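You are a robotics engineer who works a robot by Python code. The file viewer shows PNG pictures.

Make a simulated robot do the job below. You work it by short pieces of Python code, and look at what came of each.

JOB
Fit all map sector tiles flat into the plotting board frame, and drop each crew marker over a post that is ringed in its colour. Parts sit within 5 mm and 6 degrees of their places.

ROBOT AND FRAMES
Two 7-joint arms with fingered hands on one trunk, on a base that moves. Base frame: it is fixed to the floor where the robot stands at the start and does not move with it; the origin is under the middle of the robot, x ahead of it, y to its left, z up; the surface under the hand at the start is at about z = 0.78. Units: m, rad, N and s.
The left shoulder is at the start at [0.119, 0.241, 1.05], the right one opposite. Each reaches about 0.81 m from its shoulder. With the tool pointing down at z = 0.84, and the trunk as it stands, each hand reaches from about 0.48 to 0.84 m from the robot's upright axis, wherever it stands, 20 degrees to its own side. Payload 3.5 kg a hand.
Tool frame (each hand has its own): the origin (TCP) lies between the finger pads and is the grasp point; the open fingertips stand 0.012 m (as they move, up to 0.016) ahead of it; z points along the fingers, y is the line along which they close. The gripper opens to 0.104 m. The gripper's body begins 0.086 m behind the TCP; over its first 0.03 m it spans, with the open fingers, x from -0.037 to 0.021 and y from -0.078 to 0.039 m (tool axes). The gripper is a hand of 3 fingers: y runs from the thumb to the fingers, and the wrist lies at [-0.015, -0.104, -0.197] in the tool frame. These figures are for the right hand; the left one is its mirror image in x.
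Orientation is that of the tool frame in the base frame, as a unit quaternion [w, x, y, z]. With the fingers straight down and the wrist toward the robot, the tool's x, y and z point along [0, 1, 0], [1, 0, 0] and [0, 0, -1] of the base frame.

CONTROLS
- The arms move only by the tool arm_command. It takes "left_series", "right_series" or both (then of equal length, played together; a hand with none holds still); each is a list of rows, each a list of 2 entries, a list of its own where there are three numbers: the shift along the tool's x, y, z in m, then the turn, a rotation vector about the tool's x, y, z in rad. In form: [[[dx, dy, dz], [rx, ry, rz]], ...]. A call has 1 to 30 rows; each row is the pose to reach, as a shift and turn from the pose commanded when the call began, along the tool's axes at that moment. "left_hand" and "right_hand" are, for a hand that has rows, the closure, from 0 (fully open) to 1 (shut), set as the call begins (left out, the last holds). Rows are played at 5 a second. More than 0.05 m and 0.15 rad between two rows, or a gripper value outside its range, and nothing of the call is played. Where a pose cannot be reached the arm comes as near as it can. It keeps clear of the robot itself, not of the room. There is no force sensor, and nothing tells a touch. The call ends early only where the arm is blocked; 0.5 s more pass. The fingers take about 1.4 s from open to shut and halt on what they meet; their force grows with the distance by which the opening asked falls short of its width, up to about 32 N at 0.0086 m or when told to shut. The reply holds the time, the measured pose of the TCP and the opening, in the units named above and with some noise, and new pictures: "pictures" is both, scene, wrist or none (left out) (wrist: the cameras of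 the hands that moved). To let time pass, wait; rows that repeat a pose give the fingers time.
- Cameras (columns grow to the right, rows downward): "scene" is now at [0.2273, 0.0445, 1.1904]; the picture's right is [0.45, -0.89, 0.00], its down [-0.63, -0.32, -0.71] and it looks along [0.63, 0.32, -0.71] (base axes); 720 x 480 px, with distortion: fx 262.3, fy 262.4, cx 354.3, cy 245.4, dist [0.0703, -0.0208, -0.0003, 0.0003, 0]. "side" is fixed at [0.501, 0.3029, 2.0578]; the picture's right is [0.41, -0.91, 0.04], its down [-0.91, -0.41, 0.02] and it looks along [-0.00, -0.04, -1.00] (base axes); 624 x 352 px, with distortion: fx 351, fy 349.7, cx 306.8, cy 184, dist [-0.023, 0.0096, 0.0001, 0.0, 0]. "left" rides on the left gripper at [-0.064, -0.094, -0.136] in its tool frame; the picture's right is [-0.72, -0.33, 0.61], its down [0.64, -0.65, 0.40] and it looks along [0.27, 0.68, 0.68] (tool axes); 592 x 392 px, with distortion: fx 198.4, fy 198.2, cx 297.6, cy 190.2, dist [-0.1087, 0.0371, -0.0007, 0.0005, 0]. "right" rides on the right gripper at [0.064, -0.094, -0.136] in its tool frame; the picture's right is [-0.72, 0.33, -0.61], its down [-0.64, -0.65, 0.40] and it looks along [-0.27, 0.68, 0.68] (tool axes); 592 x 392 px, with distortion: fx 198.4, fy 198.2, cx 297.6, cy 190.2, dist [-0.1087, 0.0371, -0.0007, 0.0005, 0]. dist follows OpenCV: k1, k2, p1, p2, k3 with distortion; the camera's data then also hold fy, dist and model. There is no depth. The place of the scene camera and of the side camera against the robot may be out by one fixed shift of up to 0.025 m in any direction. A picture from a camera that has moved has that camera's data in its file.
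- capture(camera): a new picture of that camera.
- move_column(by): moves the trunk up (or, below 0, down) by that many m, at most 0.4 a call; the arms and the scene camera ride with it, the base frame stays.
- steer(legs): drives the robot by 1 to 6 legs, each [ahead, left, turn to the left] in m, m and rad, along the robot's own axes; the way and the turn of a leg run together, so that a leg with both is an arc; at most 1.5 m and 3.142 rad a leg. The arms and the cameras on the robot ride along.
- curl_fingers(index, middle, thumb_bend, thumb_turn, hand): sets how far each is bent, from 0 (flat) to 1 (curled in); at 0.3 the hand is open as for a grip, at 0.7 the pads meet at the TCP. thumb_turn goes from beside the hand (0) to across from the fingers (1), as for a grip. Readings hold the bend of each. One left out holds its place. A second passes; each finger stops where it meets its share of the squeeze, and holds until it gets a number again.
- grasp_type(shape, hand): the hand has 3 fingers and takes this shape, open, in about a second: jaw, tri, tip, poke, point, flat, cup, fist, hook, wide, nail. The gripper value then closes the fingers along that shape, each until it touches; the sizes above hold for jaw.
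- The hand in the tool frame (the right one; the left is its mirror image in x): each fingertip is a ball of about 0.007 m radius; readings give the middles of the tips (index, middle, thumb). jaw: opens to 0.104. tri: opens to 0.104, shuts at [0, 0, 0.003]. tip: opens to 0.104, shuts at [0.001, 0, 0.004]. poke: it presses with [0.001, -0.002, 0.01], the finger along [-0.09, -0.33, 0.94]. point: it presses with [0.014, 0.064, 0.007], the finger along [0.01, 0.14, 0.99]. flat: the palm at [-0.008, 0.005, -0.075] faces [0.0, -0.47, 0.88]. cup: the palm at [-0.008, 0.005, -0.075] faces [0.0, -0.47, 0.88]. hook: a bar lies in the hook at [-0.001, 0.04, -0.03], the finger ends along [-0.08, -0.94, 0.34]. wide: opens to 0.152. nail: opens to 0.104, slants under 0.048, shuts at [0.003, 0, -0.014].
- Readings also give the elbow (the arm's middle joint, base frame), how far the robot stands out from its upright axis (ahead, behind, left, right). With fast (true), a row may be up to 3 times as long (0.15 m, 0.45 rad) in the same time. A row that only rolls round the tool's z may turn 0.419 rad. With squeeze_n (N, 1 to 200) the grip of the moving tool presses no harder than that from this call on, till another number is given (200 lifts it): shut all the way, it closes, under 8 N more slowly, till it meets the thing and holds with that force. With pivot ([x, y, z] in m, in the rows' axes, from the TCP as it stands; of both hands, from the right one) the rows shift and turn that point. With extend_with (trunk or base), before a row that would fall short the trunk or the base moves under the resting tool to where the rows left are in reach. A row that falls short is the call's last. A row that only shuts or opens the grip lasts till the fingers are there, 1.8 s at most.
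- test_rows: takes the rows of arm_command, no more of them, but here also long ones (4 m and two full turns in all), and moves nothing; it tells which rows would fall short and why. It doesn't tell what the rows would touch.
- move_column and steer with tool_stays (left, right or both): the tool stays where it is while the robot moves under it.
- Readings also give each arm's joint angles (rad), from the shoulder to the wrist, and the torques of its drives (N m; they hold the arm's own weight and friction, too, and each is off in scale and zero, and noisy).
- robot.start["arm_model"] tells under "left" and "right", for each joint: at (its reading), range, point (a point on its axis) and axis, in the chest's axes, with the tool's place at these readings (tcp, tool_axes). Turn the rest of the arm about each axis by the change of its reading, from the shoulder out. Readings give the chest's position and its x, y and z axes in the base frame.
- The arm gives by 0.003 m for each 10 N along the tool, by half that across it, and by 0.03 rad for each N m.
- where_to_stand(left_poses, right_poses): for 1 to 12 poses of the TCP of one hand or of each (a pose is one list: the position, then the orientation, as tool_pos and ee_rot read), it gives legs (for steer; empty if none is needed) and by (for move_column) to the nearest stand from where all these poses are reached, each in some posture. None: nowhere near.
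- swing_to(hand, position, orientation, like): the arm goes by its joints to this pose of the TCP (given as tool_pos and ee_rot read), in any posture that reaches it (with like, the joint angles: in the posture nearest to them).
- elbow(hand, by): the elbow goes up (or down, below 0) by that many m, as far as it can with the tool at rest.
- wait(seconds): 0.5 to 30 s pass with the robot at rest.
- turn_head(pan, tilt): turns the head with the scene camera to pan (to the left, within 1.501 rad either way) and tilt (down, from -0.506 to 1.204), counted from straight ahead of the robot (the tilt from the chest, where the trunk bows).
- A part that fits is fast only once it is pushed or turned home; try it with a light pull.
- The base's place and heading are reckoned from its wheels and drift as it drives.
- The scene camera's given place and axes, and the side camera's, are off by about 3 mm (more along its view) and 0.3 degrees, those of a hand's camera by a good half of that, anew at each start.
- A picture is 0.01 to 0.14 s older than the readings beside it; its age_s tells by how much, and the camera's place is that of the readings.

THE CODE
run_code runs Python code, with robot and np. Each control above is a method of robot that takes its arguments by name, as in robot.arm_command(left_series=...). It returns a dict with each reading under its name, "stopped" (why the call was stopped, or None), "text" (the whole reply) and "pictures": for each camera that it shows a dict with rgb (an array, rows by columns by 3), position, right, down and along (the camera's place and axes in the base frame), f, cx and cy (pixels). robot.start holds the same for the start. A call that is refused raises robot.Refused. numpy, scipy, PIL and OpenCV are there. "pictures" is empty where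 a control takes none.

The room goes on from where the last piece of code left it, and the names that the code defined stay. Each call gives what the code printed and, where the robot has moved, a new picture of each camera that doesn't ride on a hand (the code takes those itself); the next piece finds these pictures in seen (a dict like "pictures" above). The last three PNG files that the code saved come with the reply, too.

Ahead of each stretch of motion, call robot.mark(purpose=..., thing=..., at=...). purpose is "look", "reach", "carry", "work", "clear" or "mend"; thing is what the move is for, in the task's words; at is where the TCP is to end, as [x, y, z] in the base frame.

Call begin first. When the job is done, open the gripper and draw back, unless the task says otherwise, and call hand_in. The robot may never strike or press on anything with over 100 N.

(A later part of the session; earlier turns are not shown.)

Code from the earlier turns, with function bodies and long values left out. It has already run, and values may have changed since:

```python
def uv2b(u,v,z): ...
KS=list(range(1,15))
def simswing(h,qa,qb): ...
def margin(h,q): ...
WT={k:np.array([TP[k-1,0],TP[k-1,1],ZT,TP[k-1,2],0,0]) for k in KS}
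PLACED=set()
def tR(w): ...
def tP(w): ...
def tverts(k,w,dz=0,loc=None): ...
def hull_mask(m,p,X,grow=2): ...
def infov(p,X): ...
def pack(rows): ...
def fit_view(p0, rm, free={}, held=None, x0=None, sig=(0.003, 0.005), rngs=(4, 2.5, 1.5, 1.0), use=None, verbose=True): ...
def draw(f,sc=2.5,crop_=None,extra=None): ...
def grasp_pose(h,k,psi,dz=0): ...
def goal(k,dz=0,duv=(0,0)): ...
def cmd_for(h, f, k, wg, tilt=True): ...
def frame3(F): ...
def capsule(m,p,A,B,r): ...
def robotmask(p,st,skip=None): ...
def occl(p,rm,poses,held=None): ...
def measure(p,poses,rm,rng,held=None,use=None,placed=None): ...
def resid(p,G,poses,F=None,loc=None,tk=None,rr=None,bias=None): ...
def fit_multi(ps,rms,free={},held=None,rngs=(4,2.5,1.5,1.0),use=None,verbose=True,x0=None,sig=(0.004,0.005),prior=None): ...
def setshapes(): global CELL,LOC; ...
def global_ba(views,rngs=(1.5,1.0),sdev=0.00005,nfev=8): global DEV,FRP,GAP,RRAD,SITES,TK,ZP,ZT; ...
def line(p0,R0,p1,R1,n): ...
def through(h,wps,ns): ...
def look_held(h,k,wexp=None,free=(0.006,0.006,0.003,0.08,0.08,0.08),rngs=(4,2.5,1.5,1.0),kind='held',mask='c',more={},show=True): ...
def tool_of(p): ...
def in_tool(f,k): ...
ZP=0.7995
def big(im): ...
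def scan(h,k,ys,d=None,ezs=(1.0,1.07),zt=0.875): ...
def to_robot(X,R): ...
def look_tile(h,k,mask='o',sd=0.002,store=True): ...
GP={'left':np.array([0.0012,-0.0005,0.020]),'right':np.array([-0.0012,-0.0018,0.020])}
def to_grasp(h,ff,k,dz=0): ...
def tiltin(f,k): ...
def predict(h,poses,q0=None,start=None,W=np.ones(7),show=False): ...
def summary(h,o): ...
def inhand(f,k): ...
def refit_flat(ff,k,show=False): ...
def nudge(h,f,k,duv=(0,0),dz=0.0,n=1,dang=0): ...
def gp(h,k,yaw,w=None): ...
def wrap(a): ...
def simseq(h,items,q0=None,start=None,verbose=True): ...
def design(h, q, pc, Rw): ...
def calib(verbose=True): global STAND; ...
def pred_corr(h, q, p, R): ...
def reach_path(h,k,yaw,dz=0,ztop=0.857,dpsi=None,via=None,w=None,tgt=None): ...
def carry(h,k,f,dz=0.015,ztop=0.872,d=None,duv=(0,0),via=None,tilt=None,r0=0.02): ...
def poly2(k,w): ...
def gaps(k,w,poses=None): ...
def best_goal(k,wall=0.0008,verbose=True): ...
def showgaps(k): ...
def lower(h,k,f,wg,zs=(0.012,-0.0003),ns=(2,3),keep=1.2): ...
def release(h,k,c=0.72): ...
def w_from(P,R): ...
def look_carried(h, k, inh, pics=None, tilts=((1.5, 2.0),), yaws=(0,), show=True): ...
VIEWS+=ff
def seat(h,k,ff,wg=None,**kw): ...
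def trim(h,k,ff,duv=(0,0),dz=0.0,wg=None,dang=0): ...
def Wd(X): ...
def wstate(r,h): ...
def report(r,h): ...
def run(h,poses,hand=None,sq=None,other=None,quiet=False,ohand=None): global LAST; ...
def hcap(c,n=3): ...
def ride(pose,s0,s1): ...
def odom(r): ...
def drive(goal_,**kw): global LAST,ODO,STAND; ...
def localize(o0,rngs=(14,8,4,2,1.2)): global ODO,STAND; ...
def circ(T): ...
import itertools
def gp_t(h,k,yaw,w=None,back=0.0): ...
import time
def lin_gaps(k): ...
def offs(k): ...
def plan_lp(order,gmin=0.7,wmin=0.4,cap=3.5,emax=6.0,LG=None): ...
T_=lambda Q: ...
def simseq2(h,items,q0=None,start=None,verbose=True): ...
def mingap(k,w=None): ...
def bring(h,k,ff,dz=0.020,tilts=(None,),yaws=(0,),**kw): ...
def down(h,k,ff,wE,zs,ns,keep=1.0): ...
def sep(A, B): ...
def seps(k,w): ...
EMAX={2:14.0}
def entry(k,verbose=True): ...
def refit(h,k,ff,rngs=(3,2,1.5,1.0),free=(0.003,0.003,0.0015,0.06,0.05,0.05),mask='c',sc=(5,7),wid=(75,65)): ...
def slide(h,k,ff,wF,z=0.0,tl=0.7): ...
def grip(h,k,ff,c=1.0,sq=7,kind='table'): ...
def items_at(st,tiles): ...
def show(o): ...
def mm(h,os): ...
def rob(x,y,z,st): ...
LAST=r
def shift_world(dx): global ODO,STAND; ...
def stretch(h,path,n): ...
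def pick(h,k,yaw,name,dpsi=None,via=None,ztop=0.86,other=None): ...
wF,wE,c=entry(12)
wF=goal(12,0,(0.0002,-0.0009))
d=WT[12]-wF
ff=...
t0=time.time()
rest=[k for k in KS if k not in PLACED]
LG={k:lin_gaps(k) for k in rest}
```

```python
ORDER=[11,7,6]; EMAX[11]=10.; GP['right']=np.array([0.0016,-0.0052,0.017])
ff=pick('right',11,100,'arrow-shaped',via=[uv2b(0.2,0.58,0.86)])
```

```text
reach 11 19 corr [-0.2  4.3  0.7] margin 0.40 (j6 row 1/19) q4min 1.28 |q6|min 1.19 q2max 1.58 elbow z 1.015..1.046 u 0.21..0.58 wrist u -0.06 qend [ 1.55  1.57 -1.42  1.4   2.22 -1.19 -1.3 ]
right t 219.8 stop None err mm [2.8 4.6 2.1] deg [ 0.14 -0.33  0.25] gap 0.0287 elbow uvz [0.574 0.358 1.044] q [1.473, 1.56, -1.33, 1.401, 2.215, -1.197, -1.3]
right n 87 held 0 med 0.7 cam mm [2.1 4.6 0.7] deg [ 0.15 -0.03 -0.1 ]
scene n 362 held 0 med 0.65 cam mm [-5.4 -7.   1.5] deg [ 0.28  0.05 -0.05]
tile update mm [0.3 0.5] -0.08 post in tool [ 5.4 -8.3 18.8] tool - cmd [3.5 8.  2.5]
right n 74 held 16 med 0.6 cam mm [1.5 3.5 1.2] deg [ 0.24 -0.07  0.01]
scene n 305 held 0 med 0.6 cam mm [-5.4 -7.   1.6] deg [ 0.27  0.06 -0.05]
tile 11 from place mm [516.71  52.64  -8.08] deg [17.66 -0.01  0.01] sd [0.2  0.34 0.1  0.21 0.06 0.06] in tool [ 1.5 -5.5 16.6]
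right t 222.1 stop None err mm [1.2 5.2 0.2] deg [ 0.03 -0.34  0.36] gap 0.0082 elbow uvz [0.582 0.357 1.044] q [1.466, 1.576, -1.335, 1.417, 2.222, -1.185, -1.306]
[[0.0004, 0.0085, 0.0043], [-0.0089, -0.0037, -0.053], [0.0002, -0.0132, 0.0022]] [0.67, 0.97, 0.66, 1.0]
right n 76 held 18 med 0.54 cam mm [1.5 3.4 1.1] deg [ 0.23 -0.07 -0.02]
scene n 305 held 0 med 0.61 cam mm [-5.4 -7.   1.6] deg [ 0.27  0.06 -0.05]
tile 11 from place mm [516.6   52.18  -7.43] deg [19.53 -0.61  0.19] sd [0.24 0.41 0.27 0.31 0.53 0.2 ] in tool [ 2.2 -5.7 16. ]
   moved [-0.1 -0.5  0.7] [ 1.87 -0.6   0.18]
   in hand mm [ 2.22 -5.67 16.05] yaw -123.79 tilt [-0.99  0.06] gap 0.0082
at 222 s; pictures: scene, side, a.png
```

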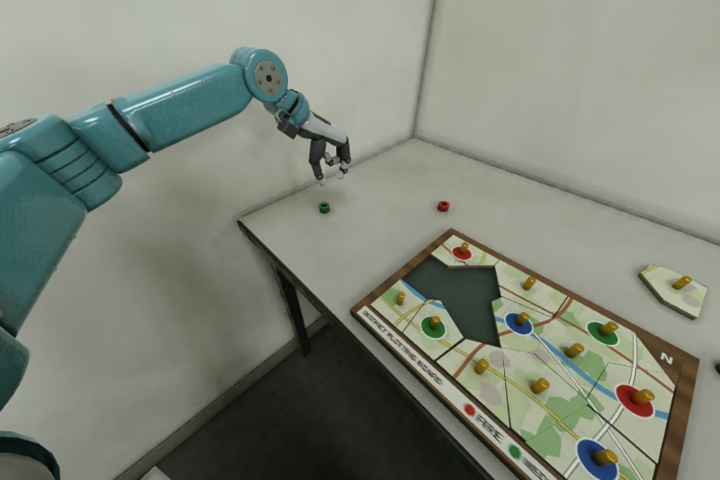

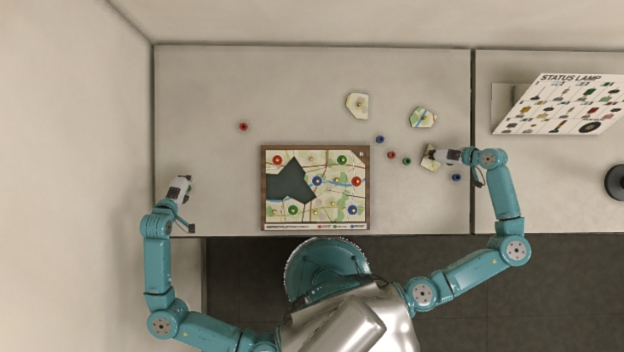

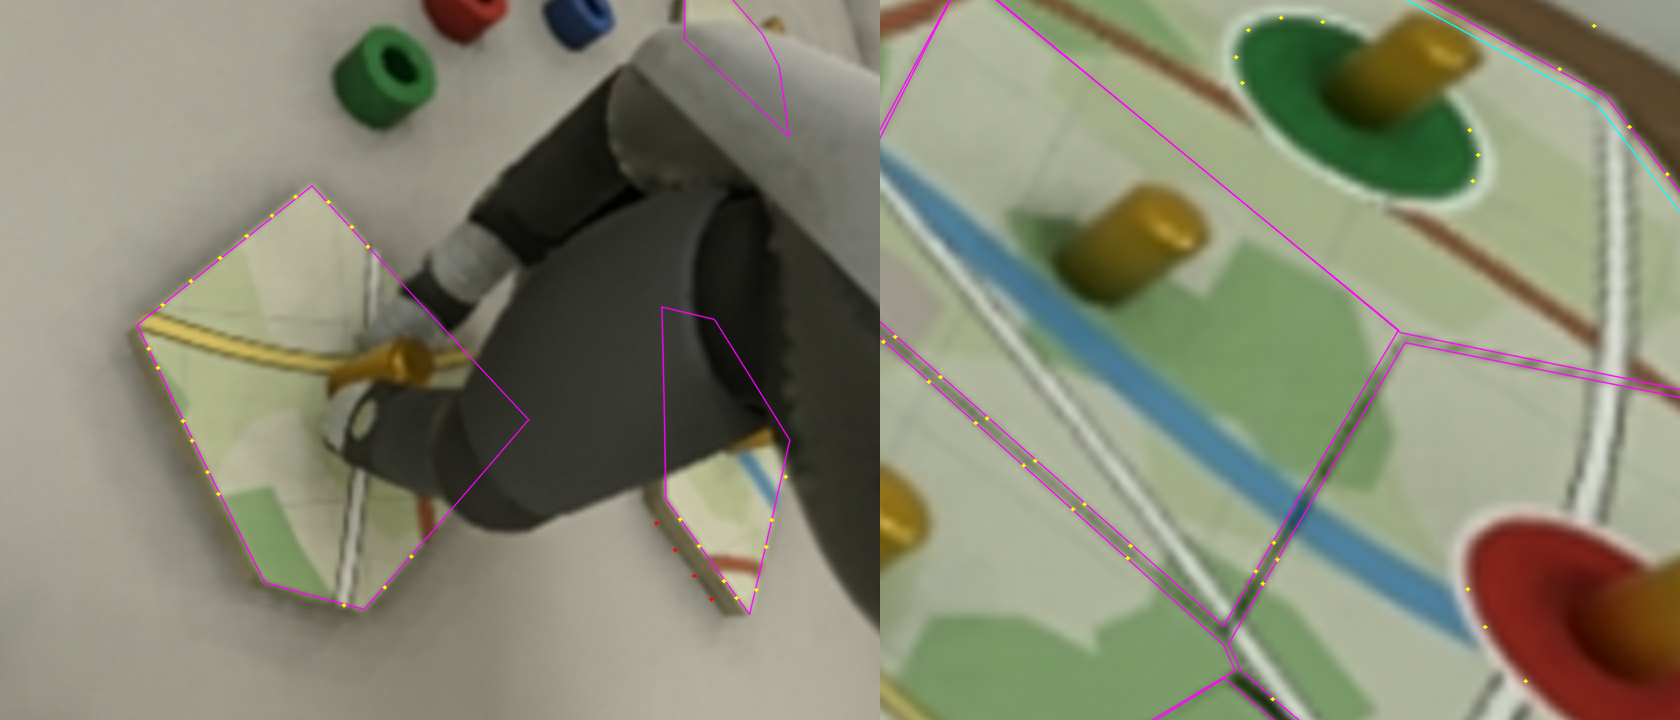

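```python
ff=bring('right',11,ff,tilts=((-0.7,0.7),),yaws=(-3,0,3))
```

```text
final [-0.7  1.7 -0. ] entry [-3.4 -5.5 -0. ] room 3.5 seps {1: 3.5, 8: 3.5} {1: 3.2, 3: 0.7, 8: 0.7}
carry 11 20 corr [0.  4.9 0.9] margin 0.49 (j4 row 10/20) q4min 1.43 |q6|min 1.06 q2max 1.60 elbow z 1.006..1.006 u 0.30..0.58 wrist u 0.03 qend [ 1.68  0.43 -1.41  1.72  1.02 -1.18  0.69]
right t 226.5 stop None err mm [ 1.7  2.4 -1.3] deg [ 0.11 -0.12  0.4 ] gap 0.0082 elbow uvz [0.305 0.527 1.021] q [1.742, 0.438, -1.491, 1.712, 1.056, -1.115, 0.716]
[[0.0004, 0.0085, 0.0043], [-0.0074, -0.0017, -0.0576], [0.0002, -0.0132, 0.0022]] [0.67, 1.0, 0.66, 1.0]
   start (-0.7, 0.7) -3 score 21.3 [ 1.1 -1.8 -0.5]
   start (-0.7, 0.7) 0 score 21.3 [ 1.1 -1.8 -0.5]
   start (-0.7, 0.7) 3 score 21.3 [ 1.1 -1.8 -0.5]
tile 11 score 21.3 of [16, 10] from place mm [-2.33 -4.11 18.82] deg [ 0.94 -1.8  -0.48] sd [0.14 0.17 0.26 0.2  0.46 0.31]
   in hand mm [ 2.4  -6.26 15.9 ] yaw -124.43 tilt [-2.28  1.65] gap 0.0082
   gaps 11 [('(6)', -3.9, -2.9), ('(7)', -2.0, -1.0), (1, 2.7, 3.3), (3, 4.9, 6.1), (8, 2.7, 4.0)]
at 226 s; pictures: scene, side, a.png
```

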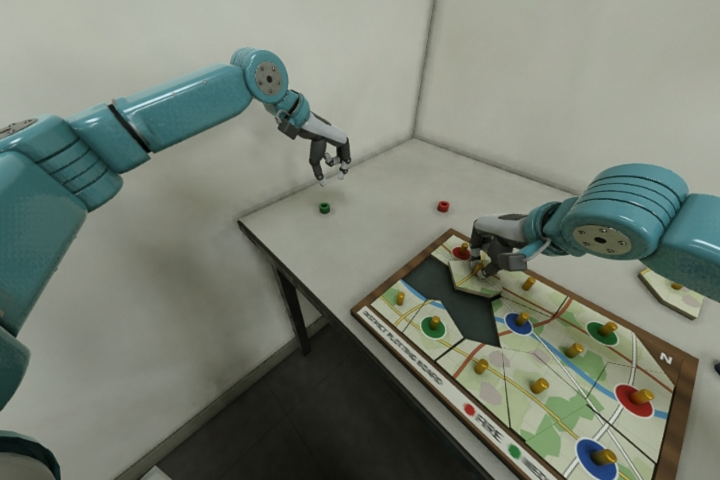

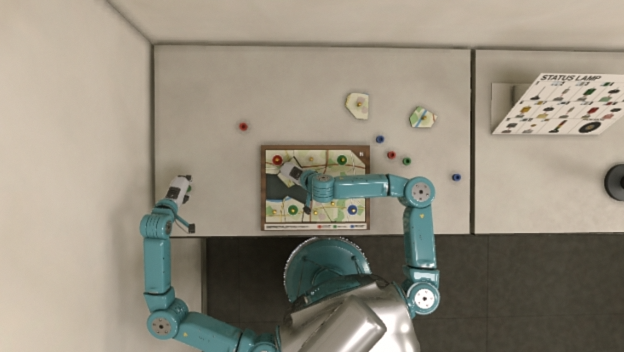

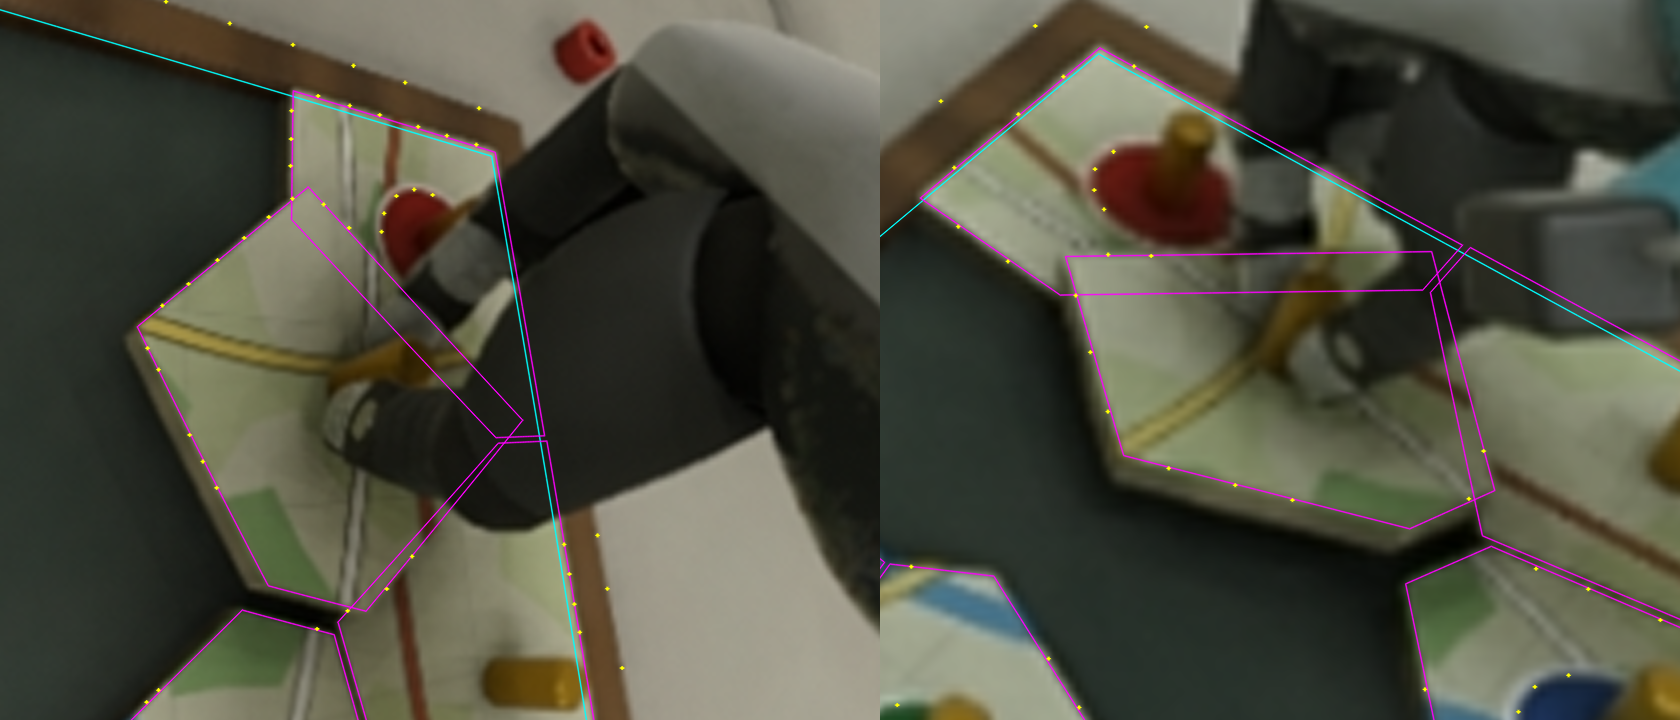

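```python
wF,wE,c=entry(11); ff=down('right',11,ff,wE,zs=(0.015,0.003),ns=(2,3))
if mingap(11)>0.3 and WT[11][2]-ZP<0.0055: ff=slide('right',11,ff,goal(11,0,(-0.0005,0.0014)),z=0.0013,tl=1.0)
```

```text
final [-0.7  1.7 -0. ] entry [-3.4 -5.5 -0. ] room 3.5 seps {1: 3.5, 8: 3.5} {1: 3.2, 3: 0.7, 8: 0.7}
right t 227.9 stop None err mm [ 1.6  1.8 -0.3] deg [-0.15 -0.03  0.31] gap 0.0082 elbow uvz [0.303 0.523 1.011] q [1.71, 0.438, -1.511, 1.742, 0.967, -1.112, 0.777]
[[0.0004, 0.0085, 0.0043], [-0.0074, -0.0017, -0.0576], [0.0002, -0.0132, 0.0022]]
tile 11 score 21.2 of [16, 8] from place mm [-2.5  -6.24  3.72] deg [ 0.1   0.32 -0.5 ] sd [0.08 0.12 0.18 0.19 0.34 0.23]
   in hand mm [ 2.44 -6.29 15.49] yaw -124.6 tilt [-1.72  1.63] gap 0.0082
   gaps 11 [('(6)', -5.0, -4.9), ('(7)', -3.3, -3.2), (1, 2.4, 2.6), (3, 6.7, 6.8), (8, 4.7, 4.7)]
right t 229.0 stop None err mm [-0.3  3.2 -1.3] deg [-0.15 -0.03  0.41] gap 0.0082 elbow uvz [0.301 0.527 1.009] q [1.705, 0.44, -1.51, 1.714, 0.974, -1.093, 0.749]
[[0.0004, 0.0085, 0.0043], [-0.0074, -0.0017, -0.0576], [0.0002, -0.0132, 0.0022]]
tile 11 score 19.8 of [14, 7] from place mm [-1.72  1.63  0.51] deg [ 0.26 -0.65  0.29] sd [0.12 0.17 0.35 0.18 0.58 0.48]
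   in hand mm [ 2.55 -6.35 15.85] yaw -124.71 tilt [-2.95  1.3 ] gap 0.0082
   gaps 11 [('(6)', 0.8, 1.1), ('(7)', 3.2, 3.5), (1, 4.1, 4.4), (3, 1.5, 1.8), (8, -0.1, 0.1)]
at 229 s; pictures: scene, side, a.png
```

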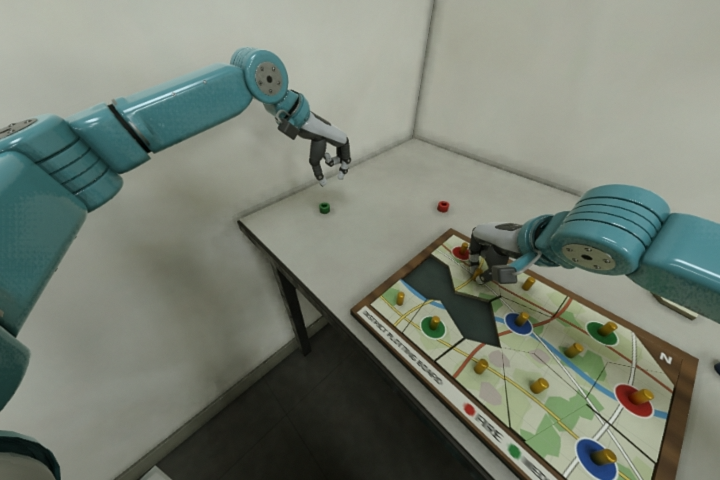

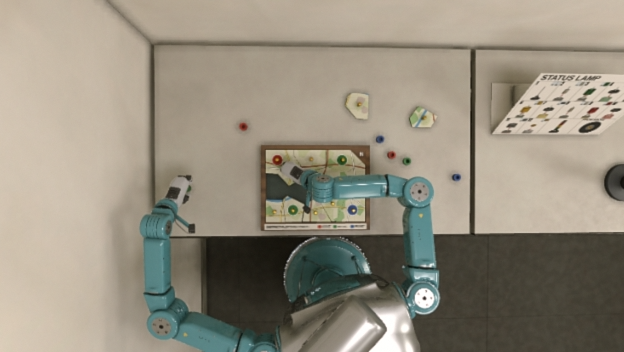

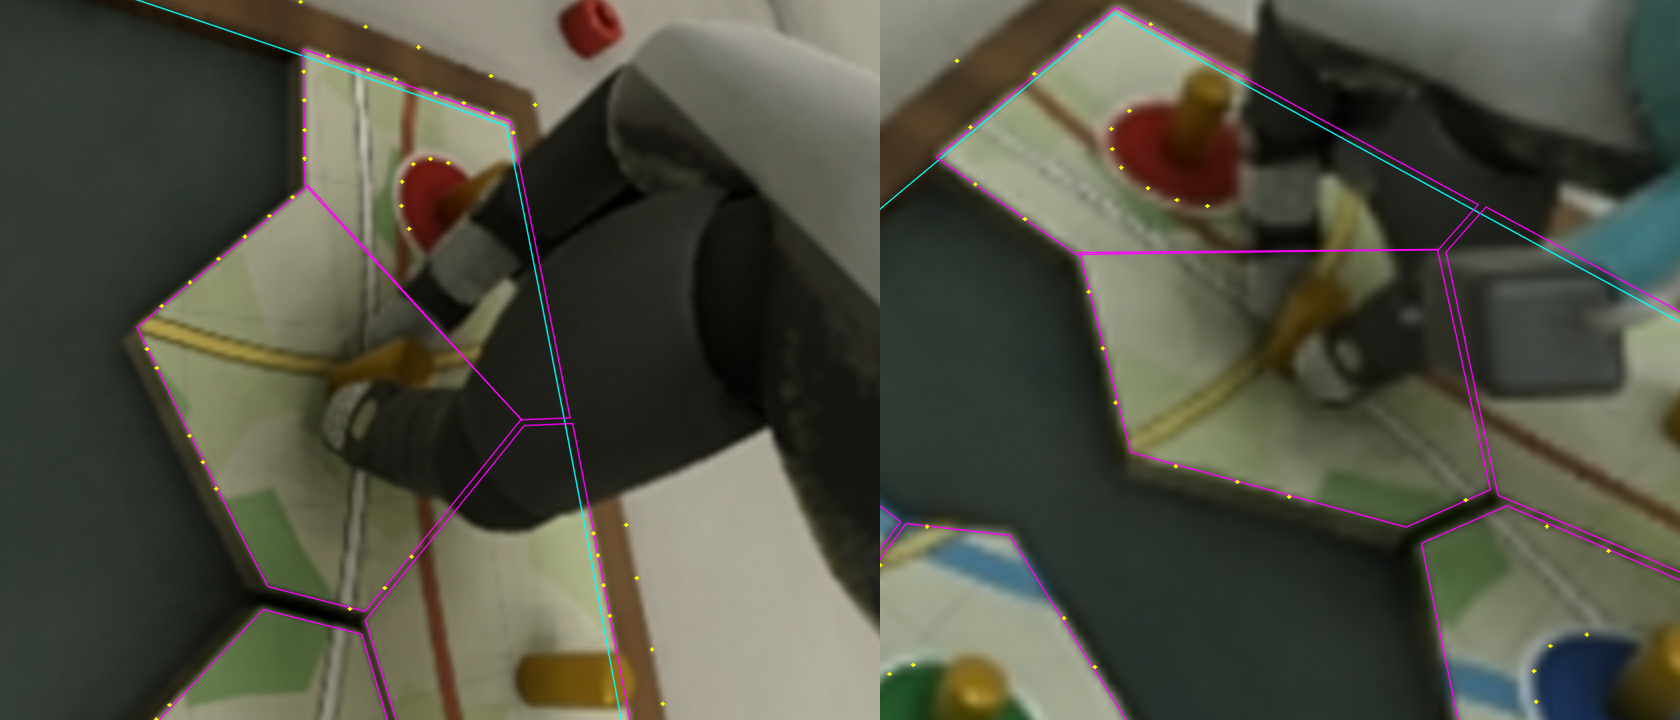

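```python
wF=goal(11,0,(-0.0003,0.0021)); ff=slide('right',11,ff,wF,z=0.0009,tl=1.0)
d=WT[11]-goal(11)
if min(min(a,b) for j,a,b in gaps(11,WT[11]) if j in (6,7))>0.0016 and d[2]<0.0025: ff=release('right',11)
```

```text
right t 229.7 stop None err mm [ 0.4  2.4 -0.2] deg [ 0.2  -0.17  0.11] gap 0.0081 elbow uvz [0.301 0.526 1.01 ] q [1.703, 0.449, -1.508, 1.726, 0.96, -1.094, 0.764]
[[0.0004, 0.0085, 0.0043], [-0.0074, -0.0017, -0.0576], [0.0002, -0.0132, 0.0022]]
tile 11 score 18.4 of [13, 7] from place mm [-0.76  2.15  1.52] deg [ 0.26 -0.36  1.08] sd [0.13 0.17 0.44 0.2  0.6  0.57]
   in hand mm [ 2.81 -6.15 15.74] yaw -125.2 tilt [-3.22  1.02] gap 0.0081
   gaps 11 [('(6)', 1.9, 2.2), ('(7)', 3.2, 3.5), (1, 3.4, 3.7), (3, 0.4, 0.7), (8, 0.3, 0.5)]
right n 102 held 13 med 0.63 cam mm [1.6 2.5 0.9] deg [ 0.18 -0.15 -0.  ]
scene n 314 held 8 med 0.64 cam mm [-5.7 -6.7  1.5] deg [ 0.26  0.03 -0.06]
tile 11 from place mm [-0.91  2.67 -0.03] deg [-0.   -0.02  0.  ] sd [0.11 0.16 0.19 0.23 0.06 0.06] in tool [ 3.5 -6.2 17.1]
   neighbour 1 seen moved [-0.38  0.19] 0.5
   neighbour 3 seen moved [-0.04  0.31] 0.06
   neighbour 8 seen moved [-0.27  0.77] 0.02
   gaps 11 [('(6)', 2.3, 2.3), ('(7)', 3.9, 3.9), (1, 3.4, 3.4), (3, 0.5, 0.4), (8, 0.7, 0.6)]
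at 231 s; pictures: scene, side, a.png
```

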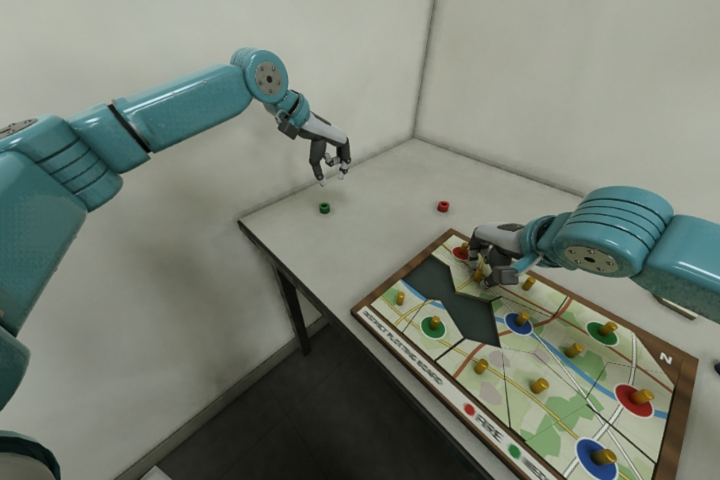

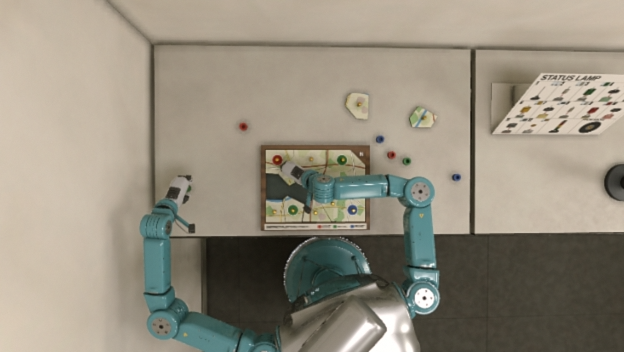

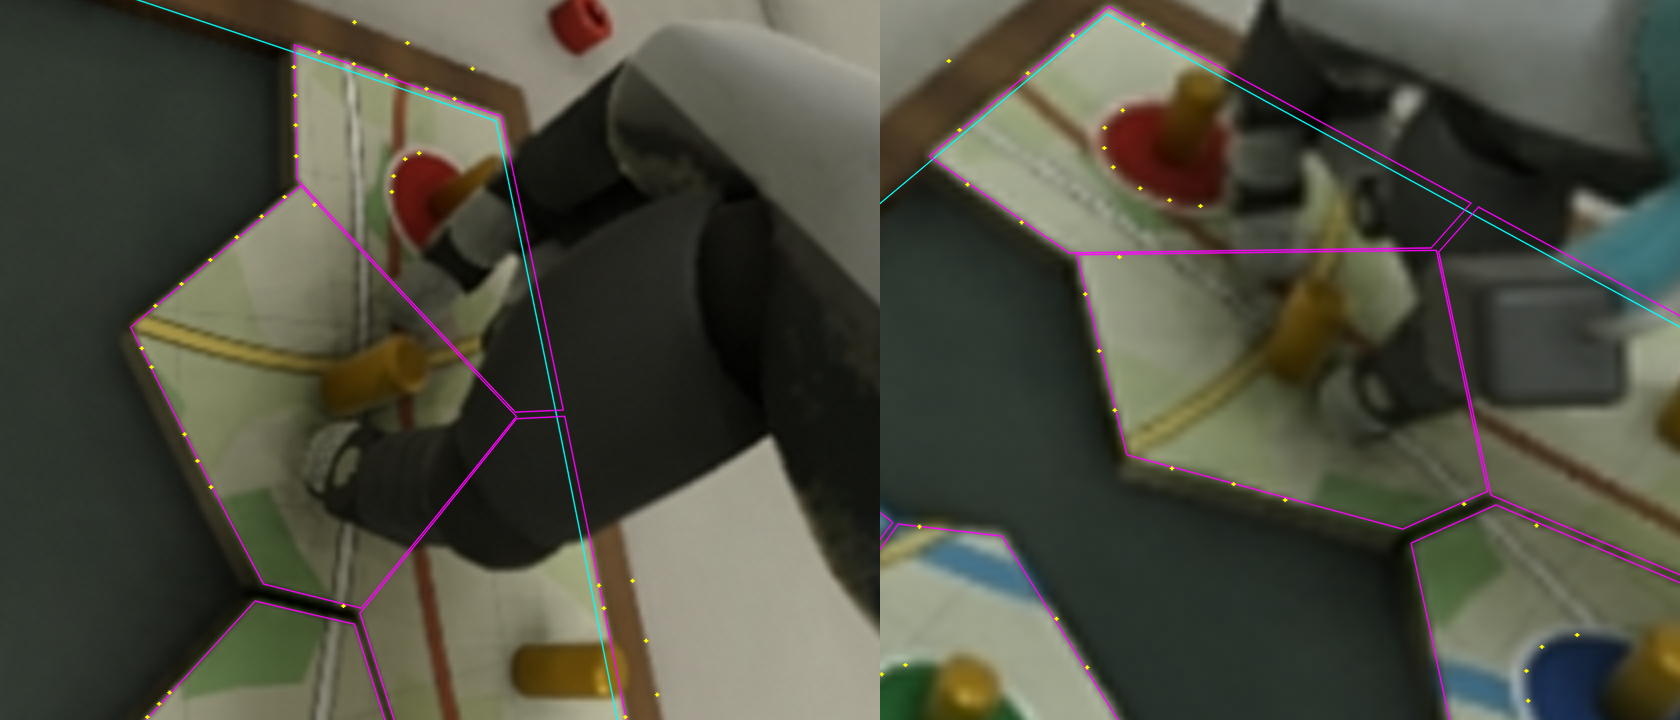

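```python
for y in (80,95,105): simseq2('right',[dict(k=7,yaw=y),dict(k=6,yaw=-15,d=182)]); print()
_=entry(7); _=entry(6)
```

```text
reach 7 80 margin 0.68 (j4 row 4/17) q4min 0.73 |q6|min 1.00 q2max 1.19 elbow z 1.017..1.017 u 0.31..0.51 wrist u 0.03 qend [ 1.61  1.05 -1.26  0.73  1.98 -1.19 -1.07]
 carry 7 53 margin 0.38 (j4 row 12/18) q4min 0.75 |q6|min 1.02 q2max 1.27 elbow z 1.012..1.012 u 0.30..0.53 wrist u 0.03 qend [ 1.72  0.41 -1.56  2.04  0.8  -1.53  1.48]
 reach 6 -15 margin 0.38 (j6 row 6/14) q4min 0.79 |q6|min 1.45 q2max 0.60 elbow z 1.021..1.021 u 0.29..0.35 wrist u 0.03 qend [ 1.74  0.4  -1.49  0.79  0.83 -1.45  1.49]
 carry 6 167 margin 0.36 (j2 row 27/28) q4min 0.80 |q6|min 1.07 q2max 0.69 elbow z 1.004..1.004 u 0.17..0.38 wrist u -0.08 qend [ 1.67 -0.04 -1.3   0.8   1.88 -1.48 -1.34]

 reach 7 95 margin -0.60 (j4 row 16/17) q4min -0.57 |q6|min 1.00 q2max 1.14 elbow z 1.020..1.077 u 0.31..0.50 wrist u 0.03 qend [ 1.91  0.46 -1.19 -0.57  1.81 -1.63 -1.91]
 carry 7 68 margin 0.41 (j4 row 12/18) q4min 0.52 |q6|min 1.12 q2max 1.19 elbow z 0.972..0.972 u 0.32..0.51 wrist u 0.05 qend [ 1.55  0.47 -1.37  2.05  0.78 -1.45  1.1 ]
 reach 6 -15 margin 0.34 (j6 row 9/15) q4min 0.79 |q6|min 1.47 q2max 0.61 elbow z 0.980..1.005 u 0.29..0.36 wrist u 0.05 qend [ 1.67  0.39 -1.28  0.79  0.66 -1.5   1.43]
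 carry 6 167 margin 0.35 (j2 row 27/28) q4min 0.80 |q6|min 1.18 q2max 0.66 elbow z 0.995..0.995 u 0.16..0.37 wrist u -0.08 qend [ 1.63 -0.05 -1.19  0.8   1.77 -1.53 -1.33]

 reach 7 105 margin -75.08 (j5 row 16/17) q4min -56.88 |q6|min 1.01 q2max 1.67 elbow z 0.879..0.879 u 0.31..0.58 wrist u 0.03 qend [ 63.97  -5.68  52.7  -56.88  77.94 -30.28 -60.44]
 carry 7 78 margin -97.26 (j5 row 2/18) q4min -72.96 |q6|min 11.06 q2max -8.27 elbow z 1.003..1.259 u 0.01..0.59 wrist u -0.18 qend [ 27.86 -12.77   3.53 -29.38  34.46 -24.89  69.02]
 reach 6 -15 margin -67.12 (j7 row 15/16) q4min -30.62 |q6|min 24.94 q2max -12.74 elbow z 1.083..1.083 u 0.11..0.18 wrist u 0.06 qend [ 27.16 -12.83   2.31 -30.62  34.92 -25.92  70.12]
 carry 6 167 margin -67.10 (j7 row 0/28) q4min -30.62 |q6|min 25.29 q2max -12.30 elbow z 1.083..1.083 u 0.13..0.28 wrist u -0.08 qend [ 27.15 -12.67   4.1  -30.62  34.25 -26.35  67.5 ]

final [ 0.4 -0.   0. ] entry [-1.  1.  0.] room 2.6 seps {1: 2.6, 2: 3.6, 10: 3.6, 11: 2.6, 12: 2.6} {1: 2.0, 2: 2.9, 10: 2.0, 11: 4.1, 12: 2.3}
final [-1.   0.7  0.1] entry [0.1 0.7 0.1] room 1.5 seps {8: 1.5, 11: 1.7, 12: 1.5, 14: 3.1} {8: 1.6, 11: 2.5, 12: 2.3, 14: 3.1}
at 231 s; pictures: none, as the robot has not moved
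```

```python
ff=pick('right',7,78,'five-sided')
```

```text
reach 7 18 corr [1.8 4.1 1. ] margin 0.67 (j4 row 4/18) q4min 0.80 |q6|min 1.00 q2max 1.21 elbow z 1.017..1.017 u 0.31..0.52 wrist u 0.03 qend [ 1.6   1.09 -1.27  0.8   1.97 -1.16 -1.01]
right t 235.4 stop None err mm [0.7 5.3 0.6] deg [ 0.17 -0.48  0.33] gap 0.0285 elbow uvz [0.487 0.463 1.018] q [1.588, 1.084, -1.253, 0.803, 1.96, -1.154, -1.012]
right n 50 held 0 med 0.8 cam mm [3.6 3.9 1.3] deg [ 0.29  0.14 -0.02]
scene n 384 held 0 med 0.65 cam mm [-5.4 -7.1  1.7] deg [ 0.28  0.06 -0.04]
tile update mm [ 0.4 -0.4] -0.75 post in tool [  1.9 -10.1  17. ] tool - cmd [2.9 8.3 1. ]
right t 237.7 stop None err mm [2.4 3.5 0.6] deg [ 0.19 -0.37  0.33] gap 0.0096 elbow uvz [0.49  0.463 1.017] q [1.583, 1.1, -1.25, 0.817, 1.962, -1.155, -1.012]
[[0.001, 0.0115, 0.0051], [-0.0087, -0.0027, -0.0519], [0.0009, -0.0105, 0.003]] [0.67, 0.96, 0.67, 1.0]
right n 41 held 16 med 0.83 cam mm [ 4.4 -3.8  1.5] deg [0.62 0.19 0.03]
scene n 379 held 0 med 0.62 cam mm [-5.4 -7.   1.6] deg [ 0.28  0.06 -0.04]
tile 7 from place mm [448.5  270.6   -7.93] deg [25.75 -0.09  0.07] sd [0.86 0.92 0.39 0.26 0.23 0.21] in tool [ 2.9 -4.5 17.6]
   moved [ 2.3 -1.3  0.2] [-0.14 -0.09  0.07]
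   in hand mm [ 2.94 -4.53 17.62] yaw -151.89 tilt [-0.13  0.72] gap 0.0096
at 238 s; pictures: scene, side, a.png
```

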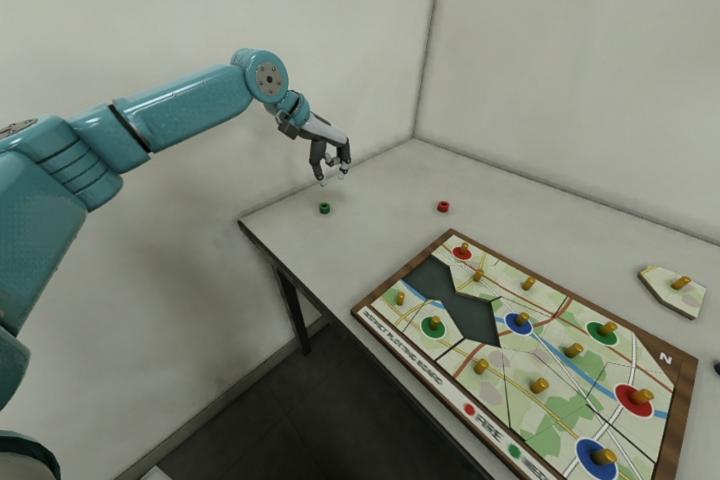

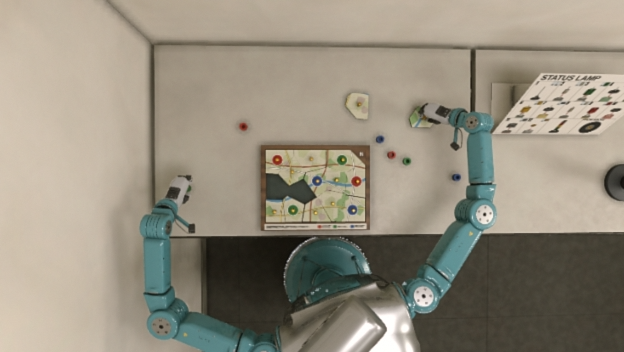

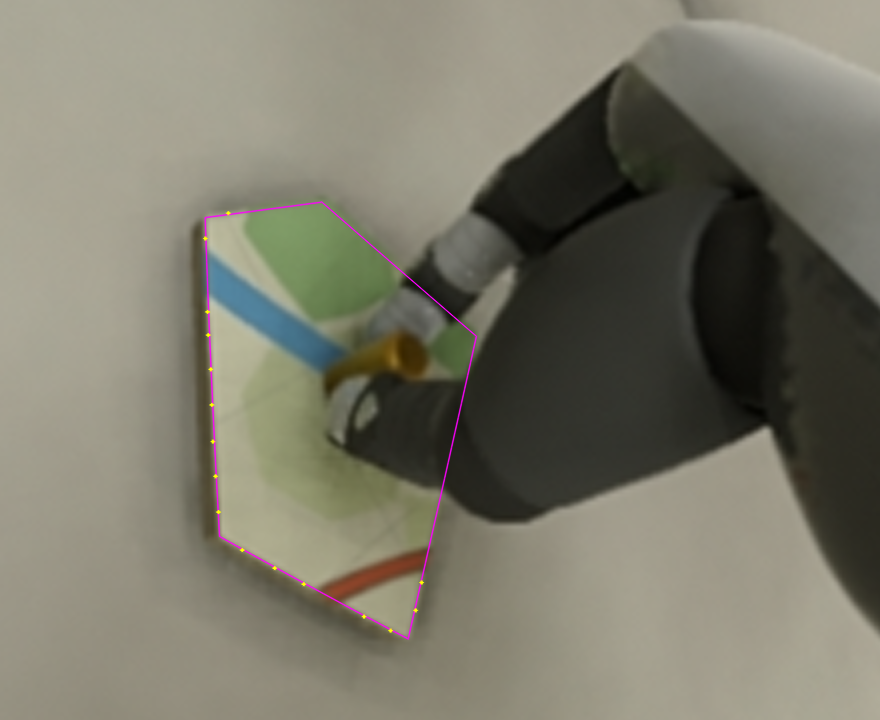

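```python
VIEWS[:]=VIEWS[:-2]
ff=bring('right',7,ff,tilts=((-0.7,1.0),),yaws=(-3,0,3))
```

```text
final [ 0.4 -0.   0. ] entry [-1.  1.  0.] room 2.6 seps {1: 2.6, 2: 3.6, 10: 3.6, 11: 2.6, 12: 2.6} {1: 2.0, 2: 2.9, 10: 2.0, 11: 4.1, 12: 2.3}
carry 7 20 corr [3.1 2.7 1.1] margin 0.35 (j4 row 13/20) q4min 0.83 |q6|min 1.03 q2max 1.30 elbow z 1.017..1.017 u 0.29..0.53 wrist u 0.03 qend [ 1.73  0.41 -1.51  2.07  0.82 -1.59  1.48]
right t 242.1 stop None err mm [-0.6  2.7 -2.4] deg [ 0.05 -0.44  0.31] gap 0.0082 elbow uvz [0.291 0.527 1.016] q [1.738, 0.405, -1.527, 2.063, 0.819, -1.574, 1.491]
[[0.001, 0.0115, 0.0051], [-0.0092, -0.0025, -0.0592], [0.0005, -0.0106, 0.0035]] [0.67, 1.0, 0.69, 1.0]
   start (-0.7, 1.0) -3 score 22.9 [-3.3  0.9  1.3]
   start (-0.7, 1.0) 0 score 22.9 [-3.3  0.9  1.3]
   start (-0.7, 1.0) 3 score 22.9 [-3.3  0.9  1.3]
tile 7 score 22.9 of [16, 8] from place mm [-2.71  2.05 16.68] deg [-3.45  0.94  1.27] sd [0.07 0.16 0.25 0.19 0.52 0.26]
   in hand mm [ 3.63 -3.8  17.58] yaw -148.17 tilt [-1.06 -0.29] gap 0.0082
   gaps 7 [('(6)', -1.0, -3.0), (12, 5.6, 1.0), (10, 6.1, 3.8), (1, 6.1, 1.3), (11, 2.6, -0.8)]
at 242 s; pictures: scene, side, a.png
```

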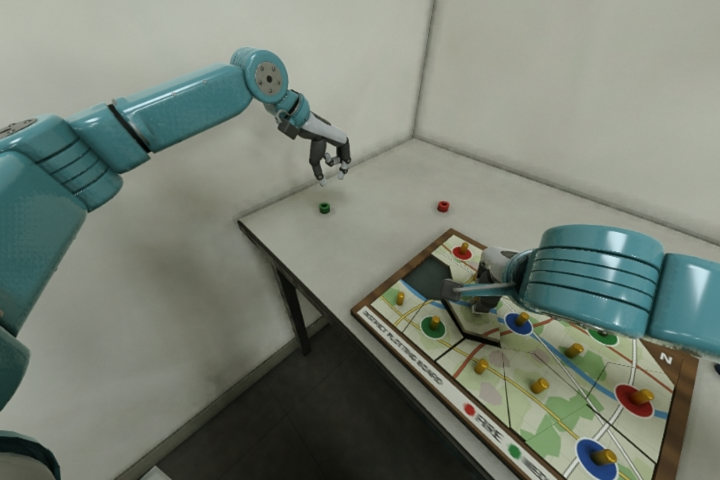

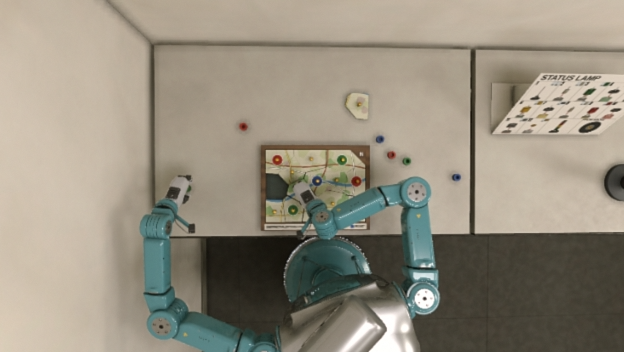

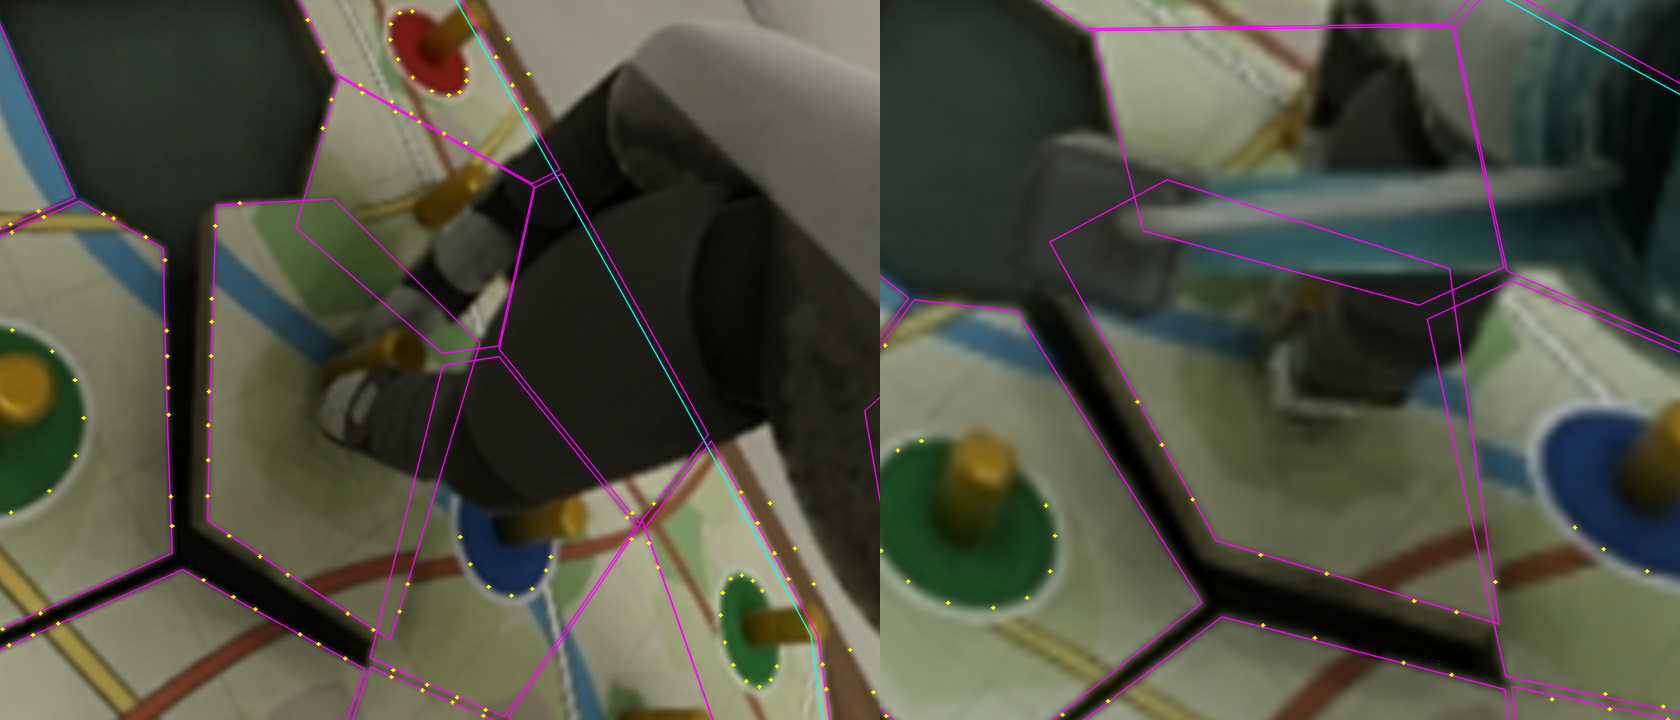

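```python
wF,wE,c=entry(7); wE[3]+=np.radians(0.3); ff=down('right',7,ff,wE,zs=(0.0145,0.0065),ns=(2,2)); print(seps(7,WT[7]),LAST['right_bend'])
```

```text
final [ 0.4 -0.   0. ] entry [-1.  1.  0.] room 2.6 seps {1: 2.6, 2: 3.6, 10: 3.6, 11: 2.6, 12: 2.6} {1: 2.0, 2: 2.9, 10: 2.0, 11: 4.1, 12: 2.3}
right t 243.2 stop None err mm [ 0.8  3.6 -1. ] deg [ 0.01 -0.05  0.11] gap 0.0082 elbow uvz [0.296 0.526 1.016] q [1.726, 0.421, -1.531, 2.047, 0.84, -1.524, 1.412]
[[0.001, 0.0115, 0.0051], [-0.0092, -0.0025, -0.0592], [0.0005, -0.0106, 0.0035]]
tile 7 score 23.8 of [16, 9] from place mm [-0.97  0.88  8.24] deg [ 0.22 -0.1  -0.01] sd [0.07 0.14 0.24 0.18 0.48 0.25]
   in hand mm [ 3.63 -3.83 17.47] yaw -148.2 tilt [-0.93 -0.57] gap 0.0082
   gaps 7 [('(6)', -0.0, 0.1), (12, 2.8, 2.6), (10, 3.4, 4.2), (1, 2.5, 2.7), (11, 2.6, 2.8)]
{1: np.float64(2.5), 2: np.float64(3.5), 10: np.float64(3.4), 11: np.float64(2.6), 12: np.float64(2.6)} [0.67, 1.0, 0.69, 1.0]
at 243 s; pictures: scene, side, a.png
```

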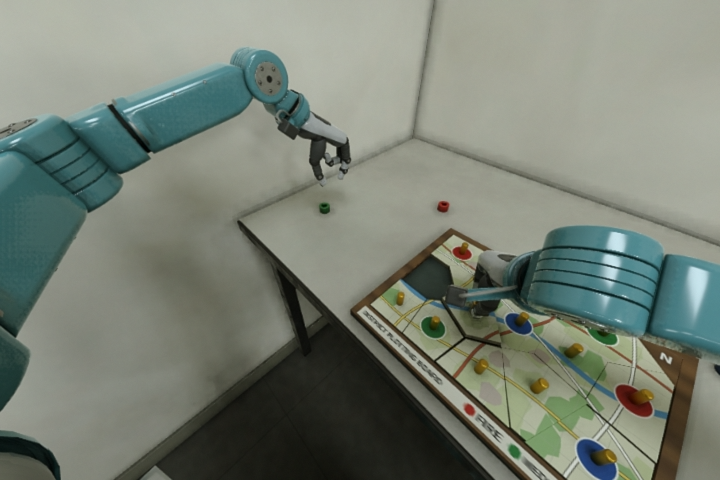

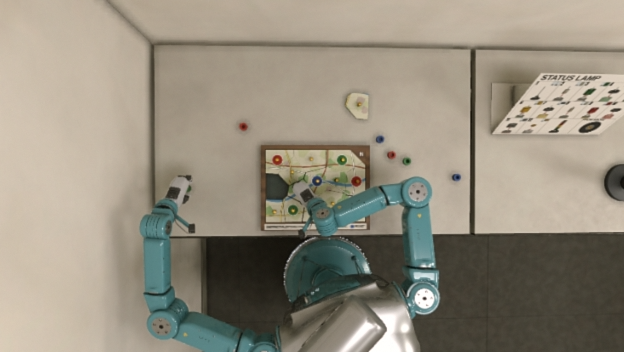

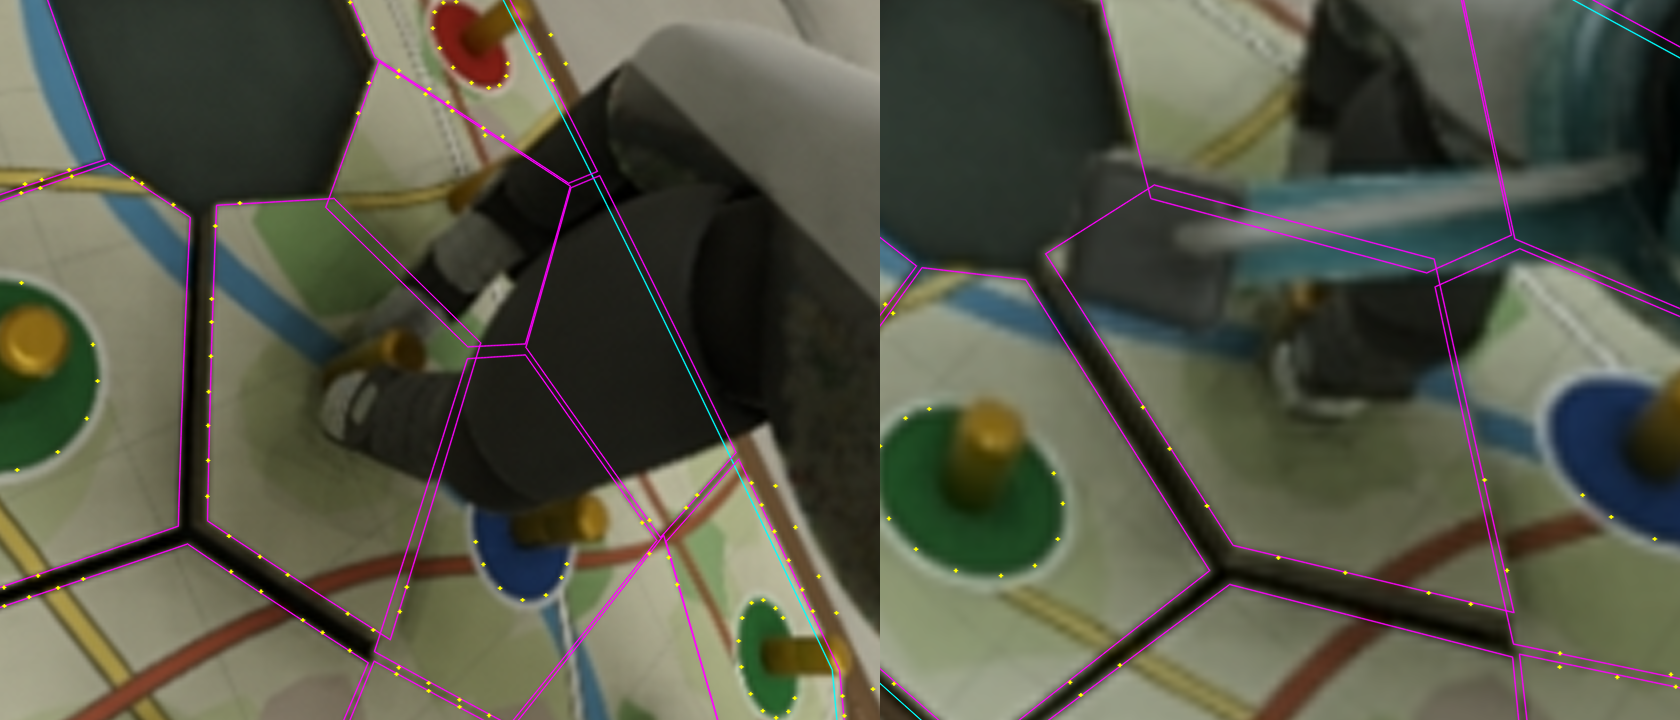

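```python
f=ff[0]; w=f['poses'][7]; a=w.copy(); a[2]=ZP+0.0048; b=goal(7,0.0025,(0.0006,0.0002)); c_=goal(7,0.0012,(0.0013,0.0))
run('right',[cmd_for('right',f,7,x) for x in (a,b,c_)]); ff=look_carried('right',7,in_tool(f,7)[:2],tilts=(None,)); showgaps(7); VIEWS.extend(ff)
if min(min(a,b) for j,a,b in gaps(7,WT[7]) if j==6)>0.0018 and WT[7][2]-ZP<0.003: ff=release('right',7)
```

```text
right t 244.0 stop None err mm [ 0.9  3.1 -1.4] deg [-0.01  0.15  0.33] gap 0.0085 elbow uvz [0.298 0.526 1.011] q [1.714, 0.426, -1.539, 2.053, 0.822, -1.518, 1.415]
tile 7 score 21.3 of [15, 7] from place mm [0.7  0.73 1.9 ] deg [ 0.87 -0.98 -0.03] sd [0.08 0.15 0.29 0.19 0.54 0.27]
   in hand mm [ 3.6  -3.81 17.47] yaw -148.88 tilt [-1.37  0.27] gap 0.0085
   gaps 7 [('(6)', 1.5, 2.0), (12, 3.0, 3.5), (10, 2.3, 3.6), (1, 0.7, 1.9), (11, 3.2, 4.0)]
at 244 s; pictures: scene, side, a.png
```

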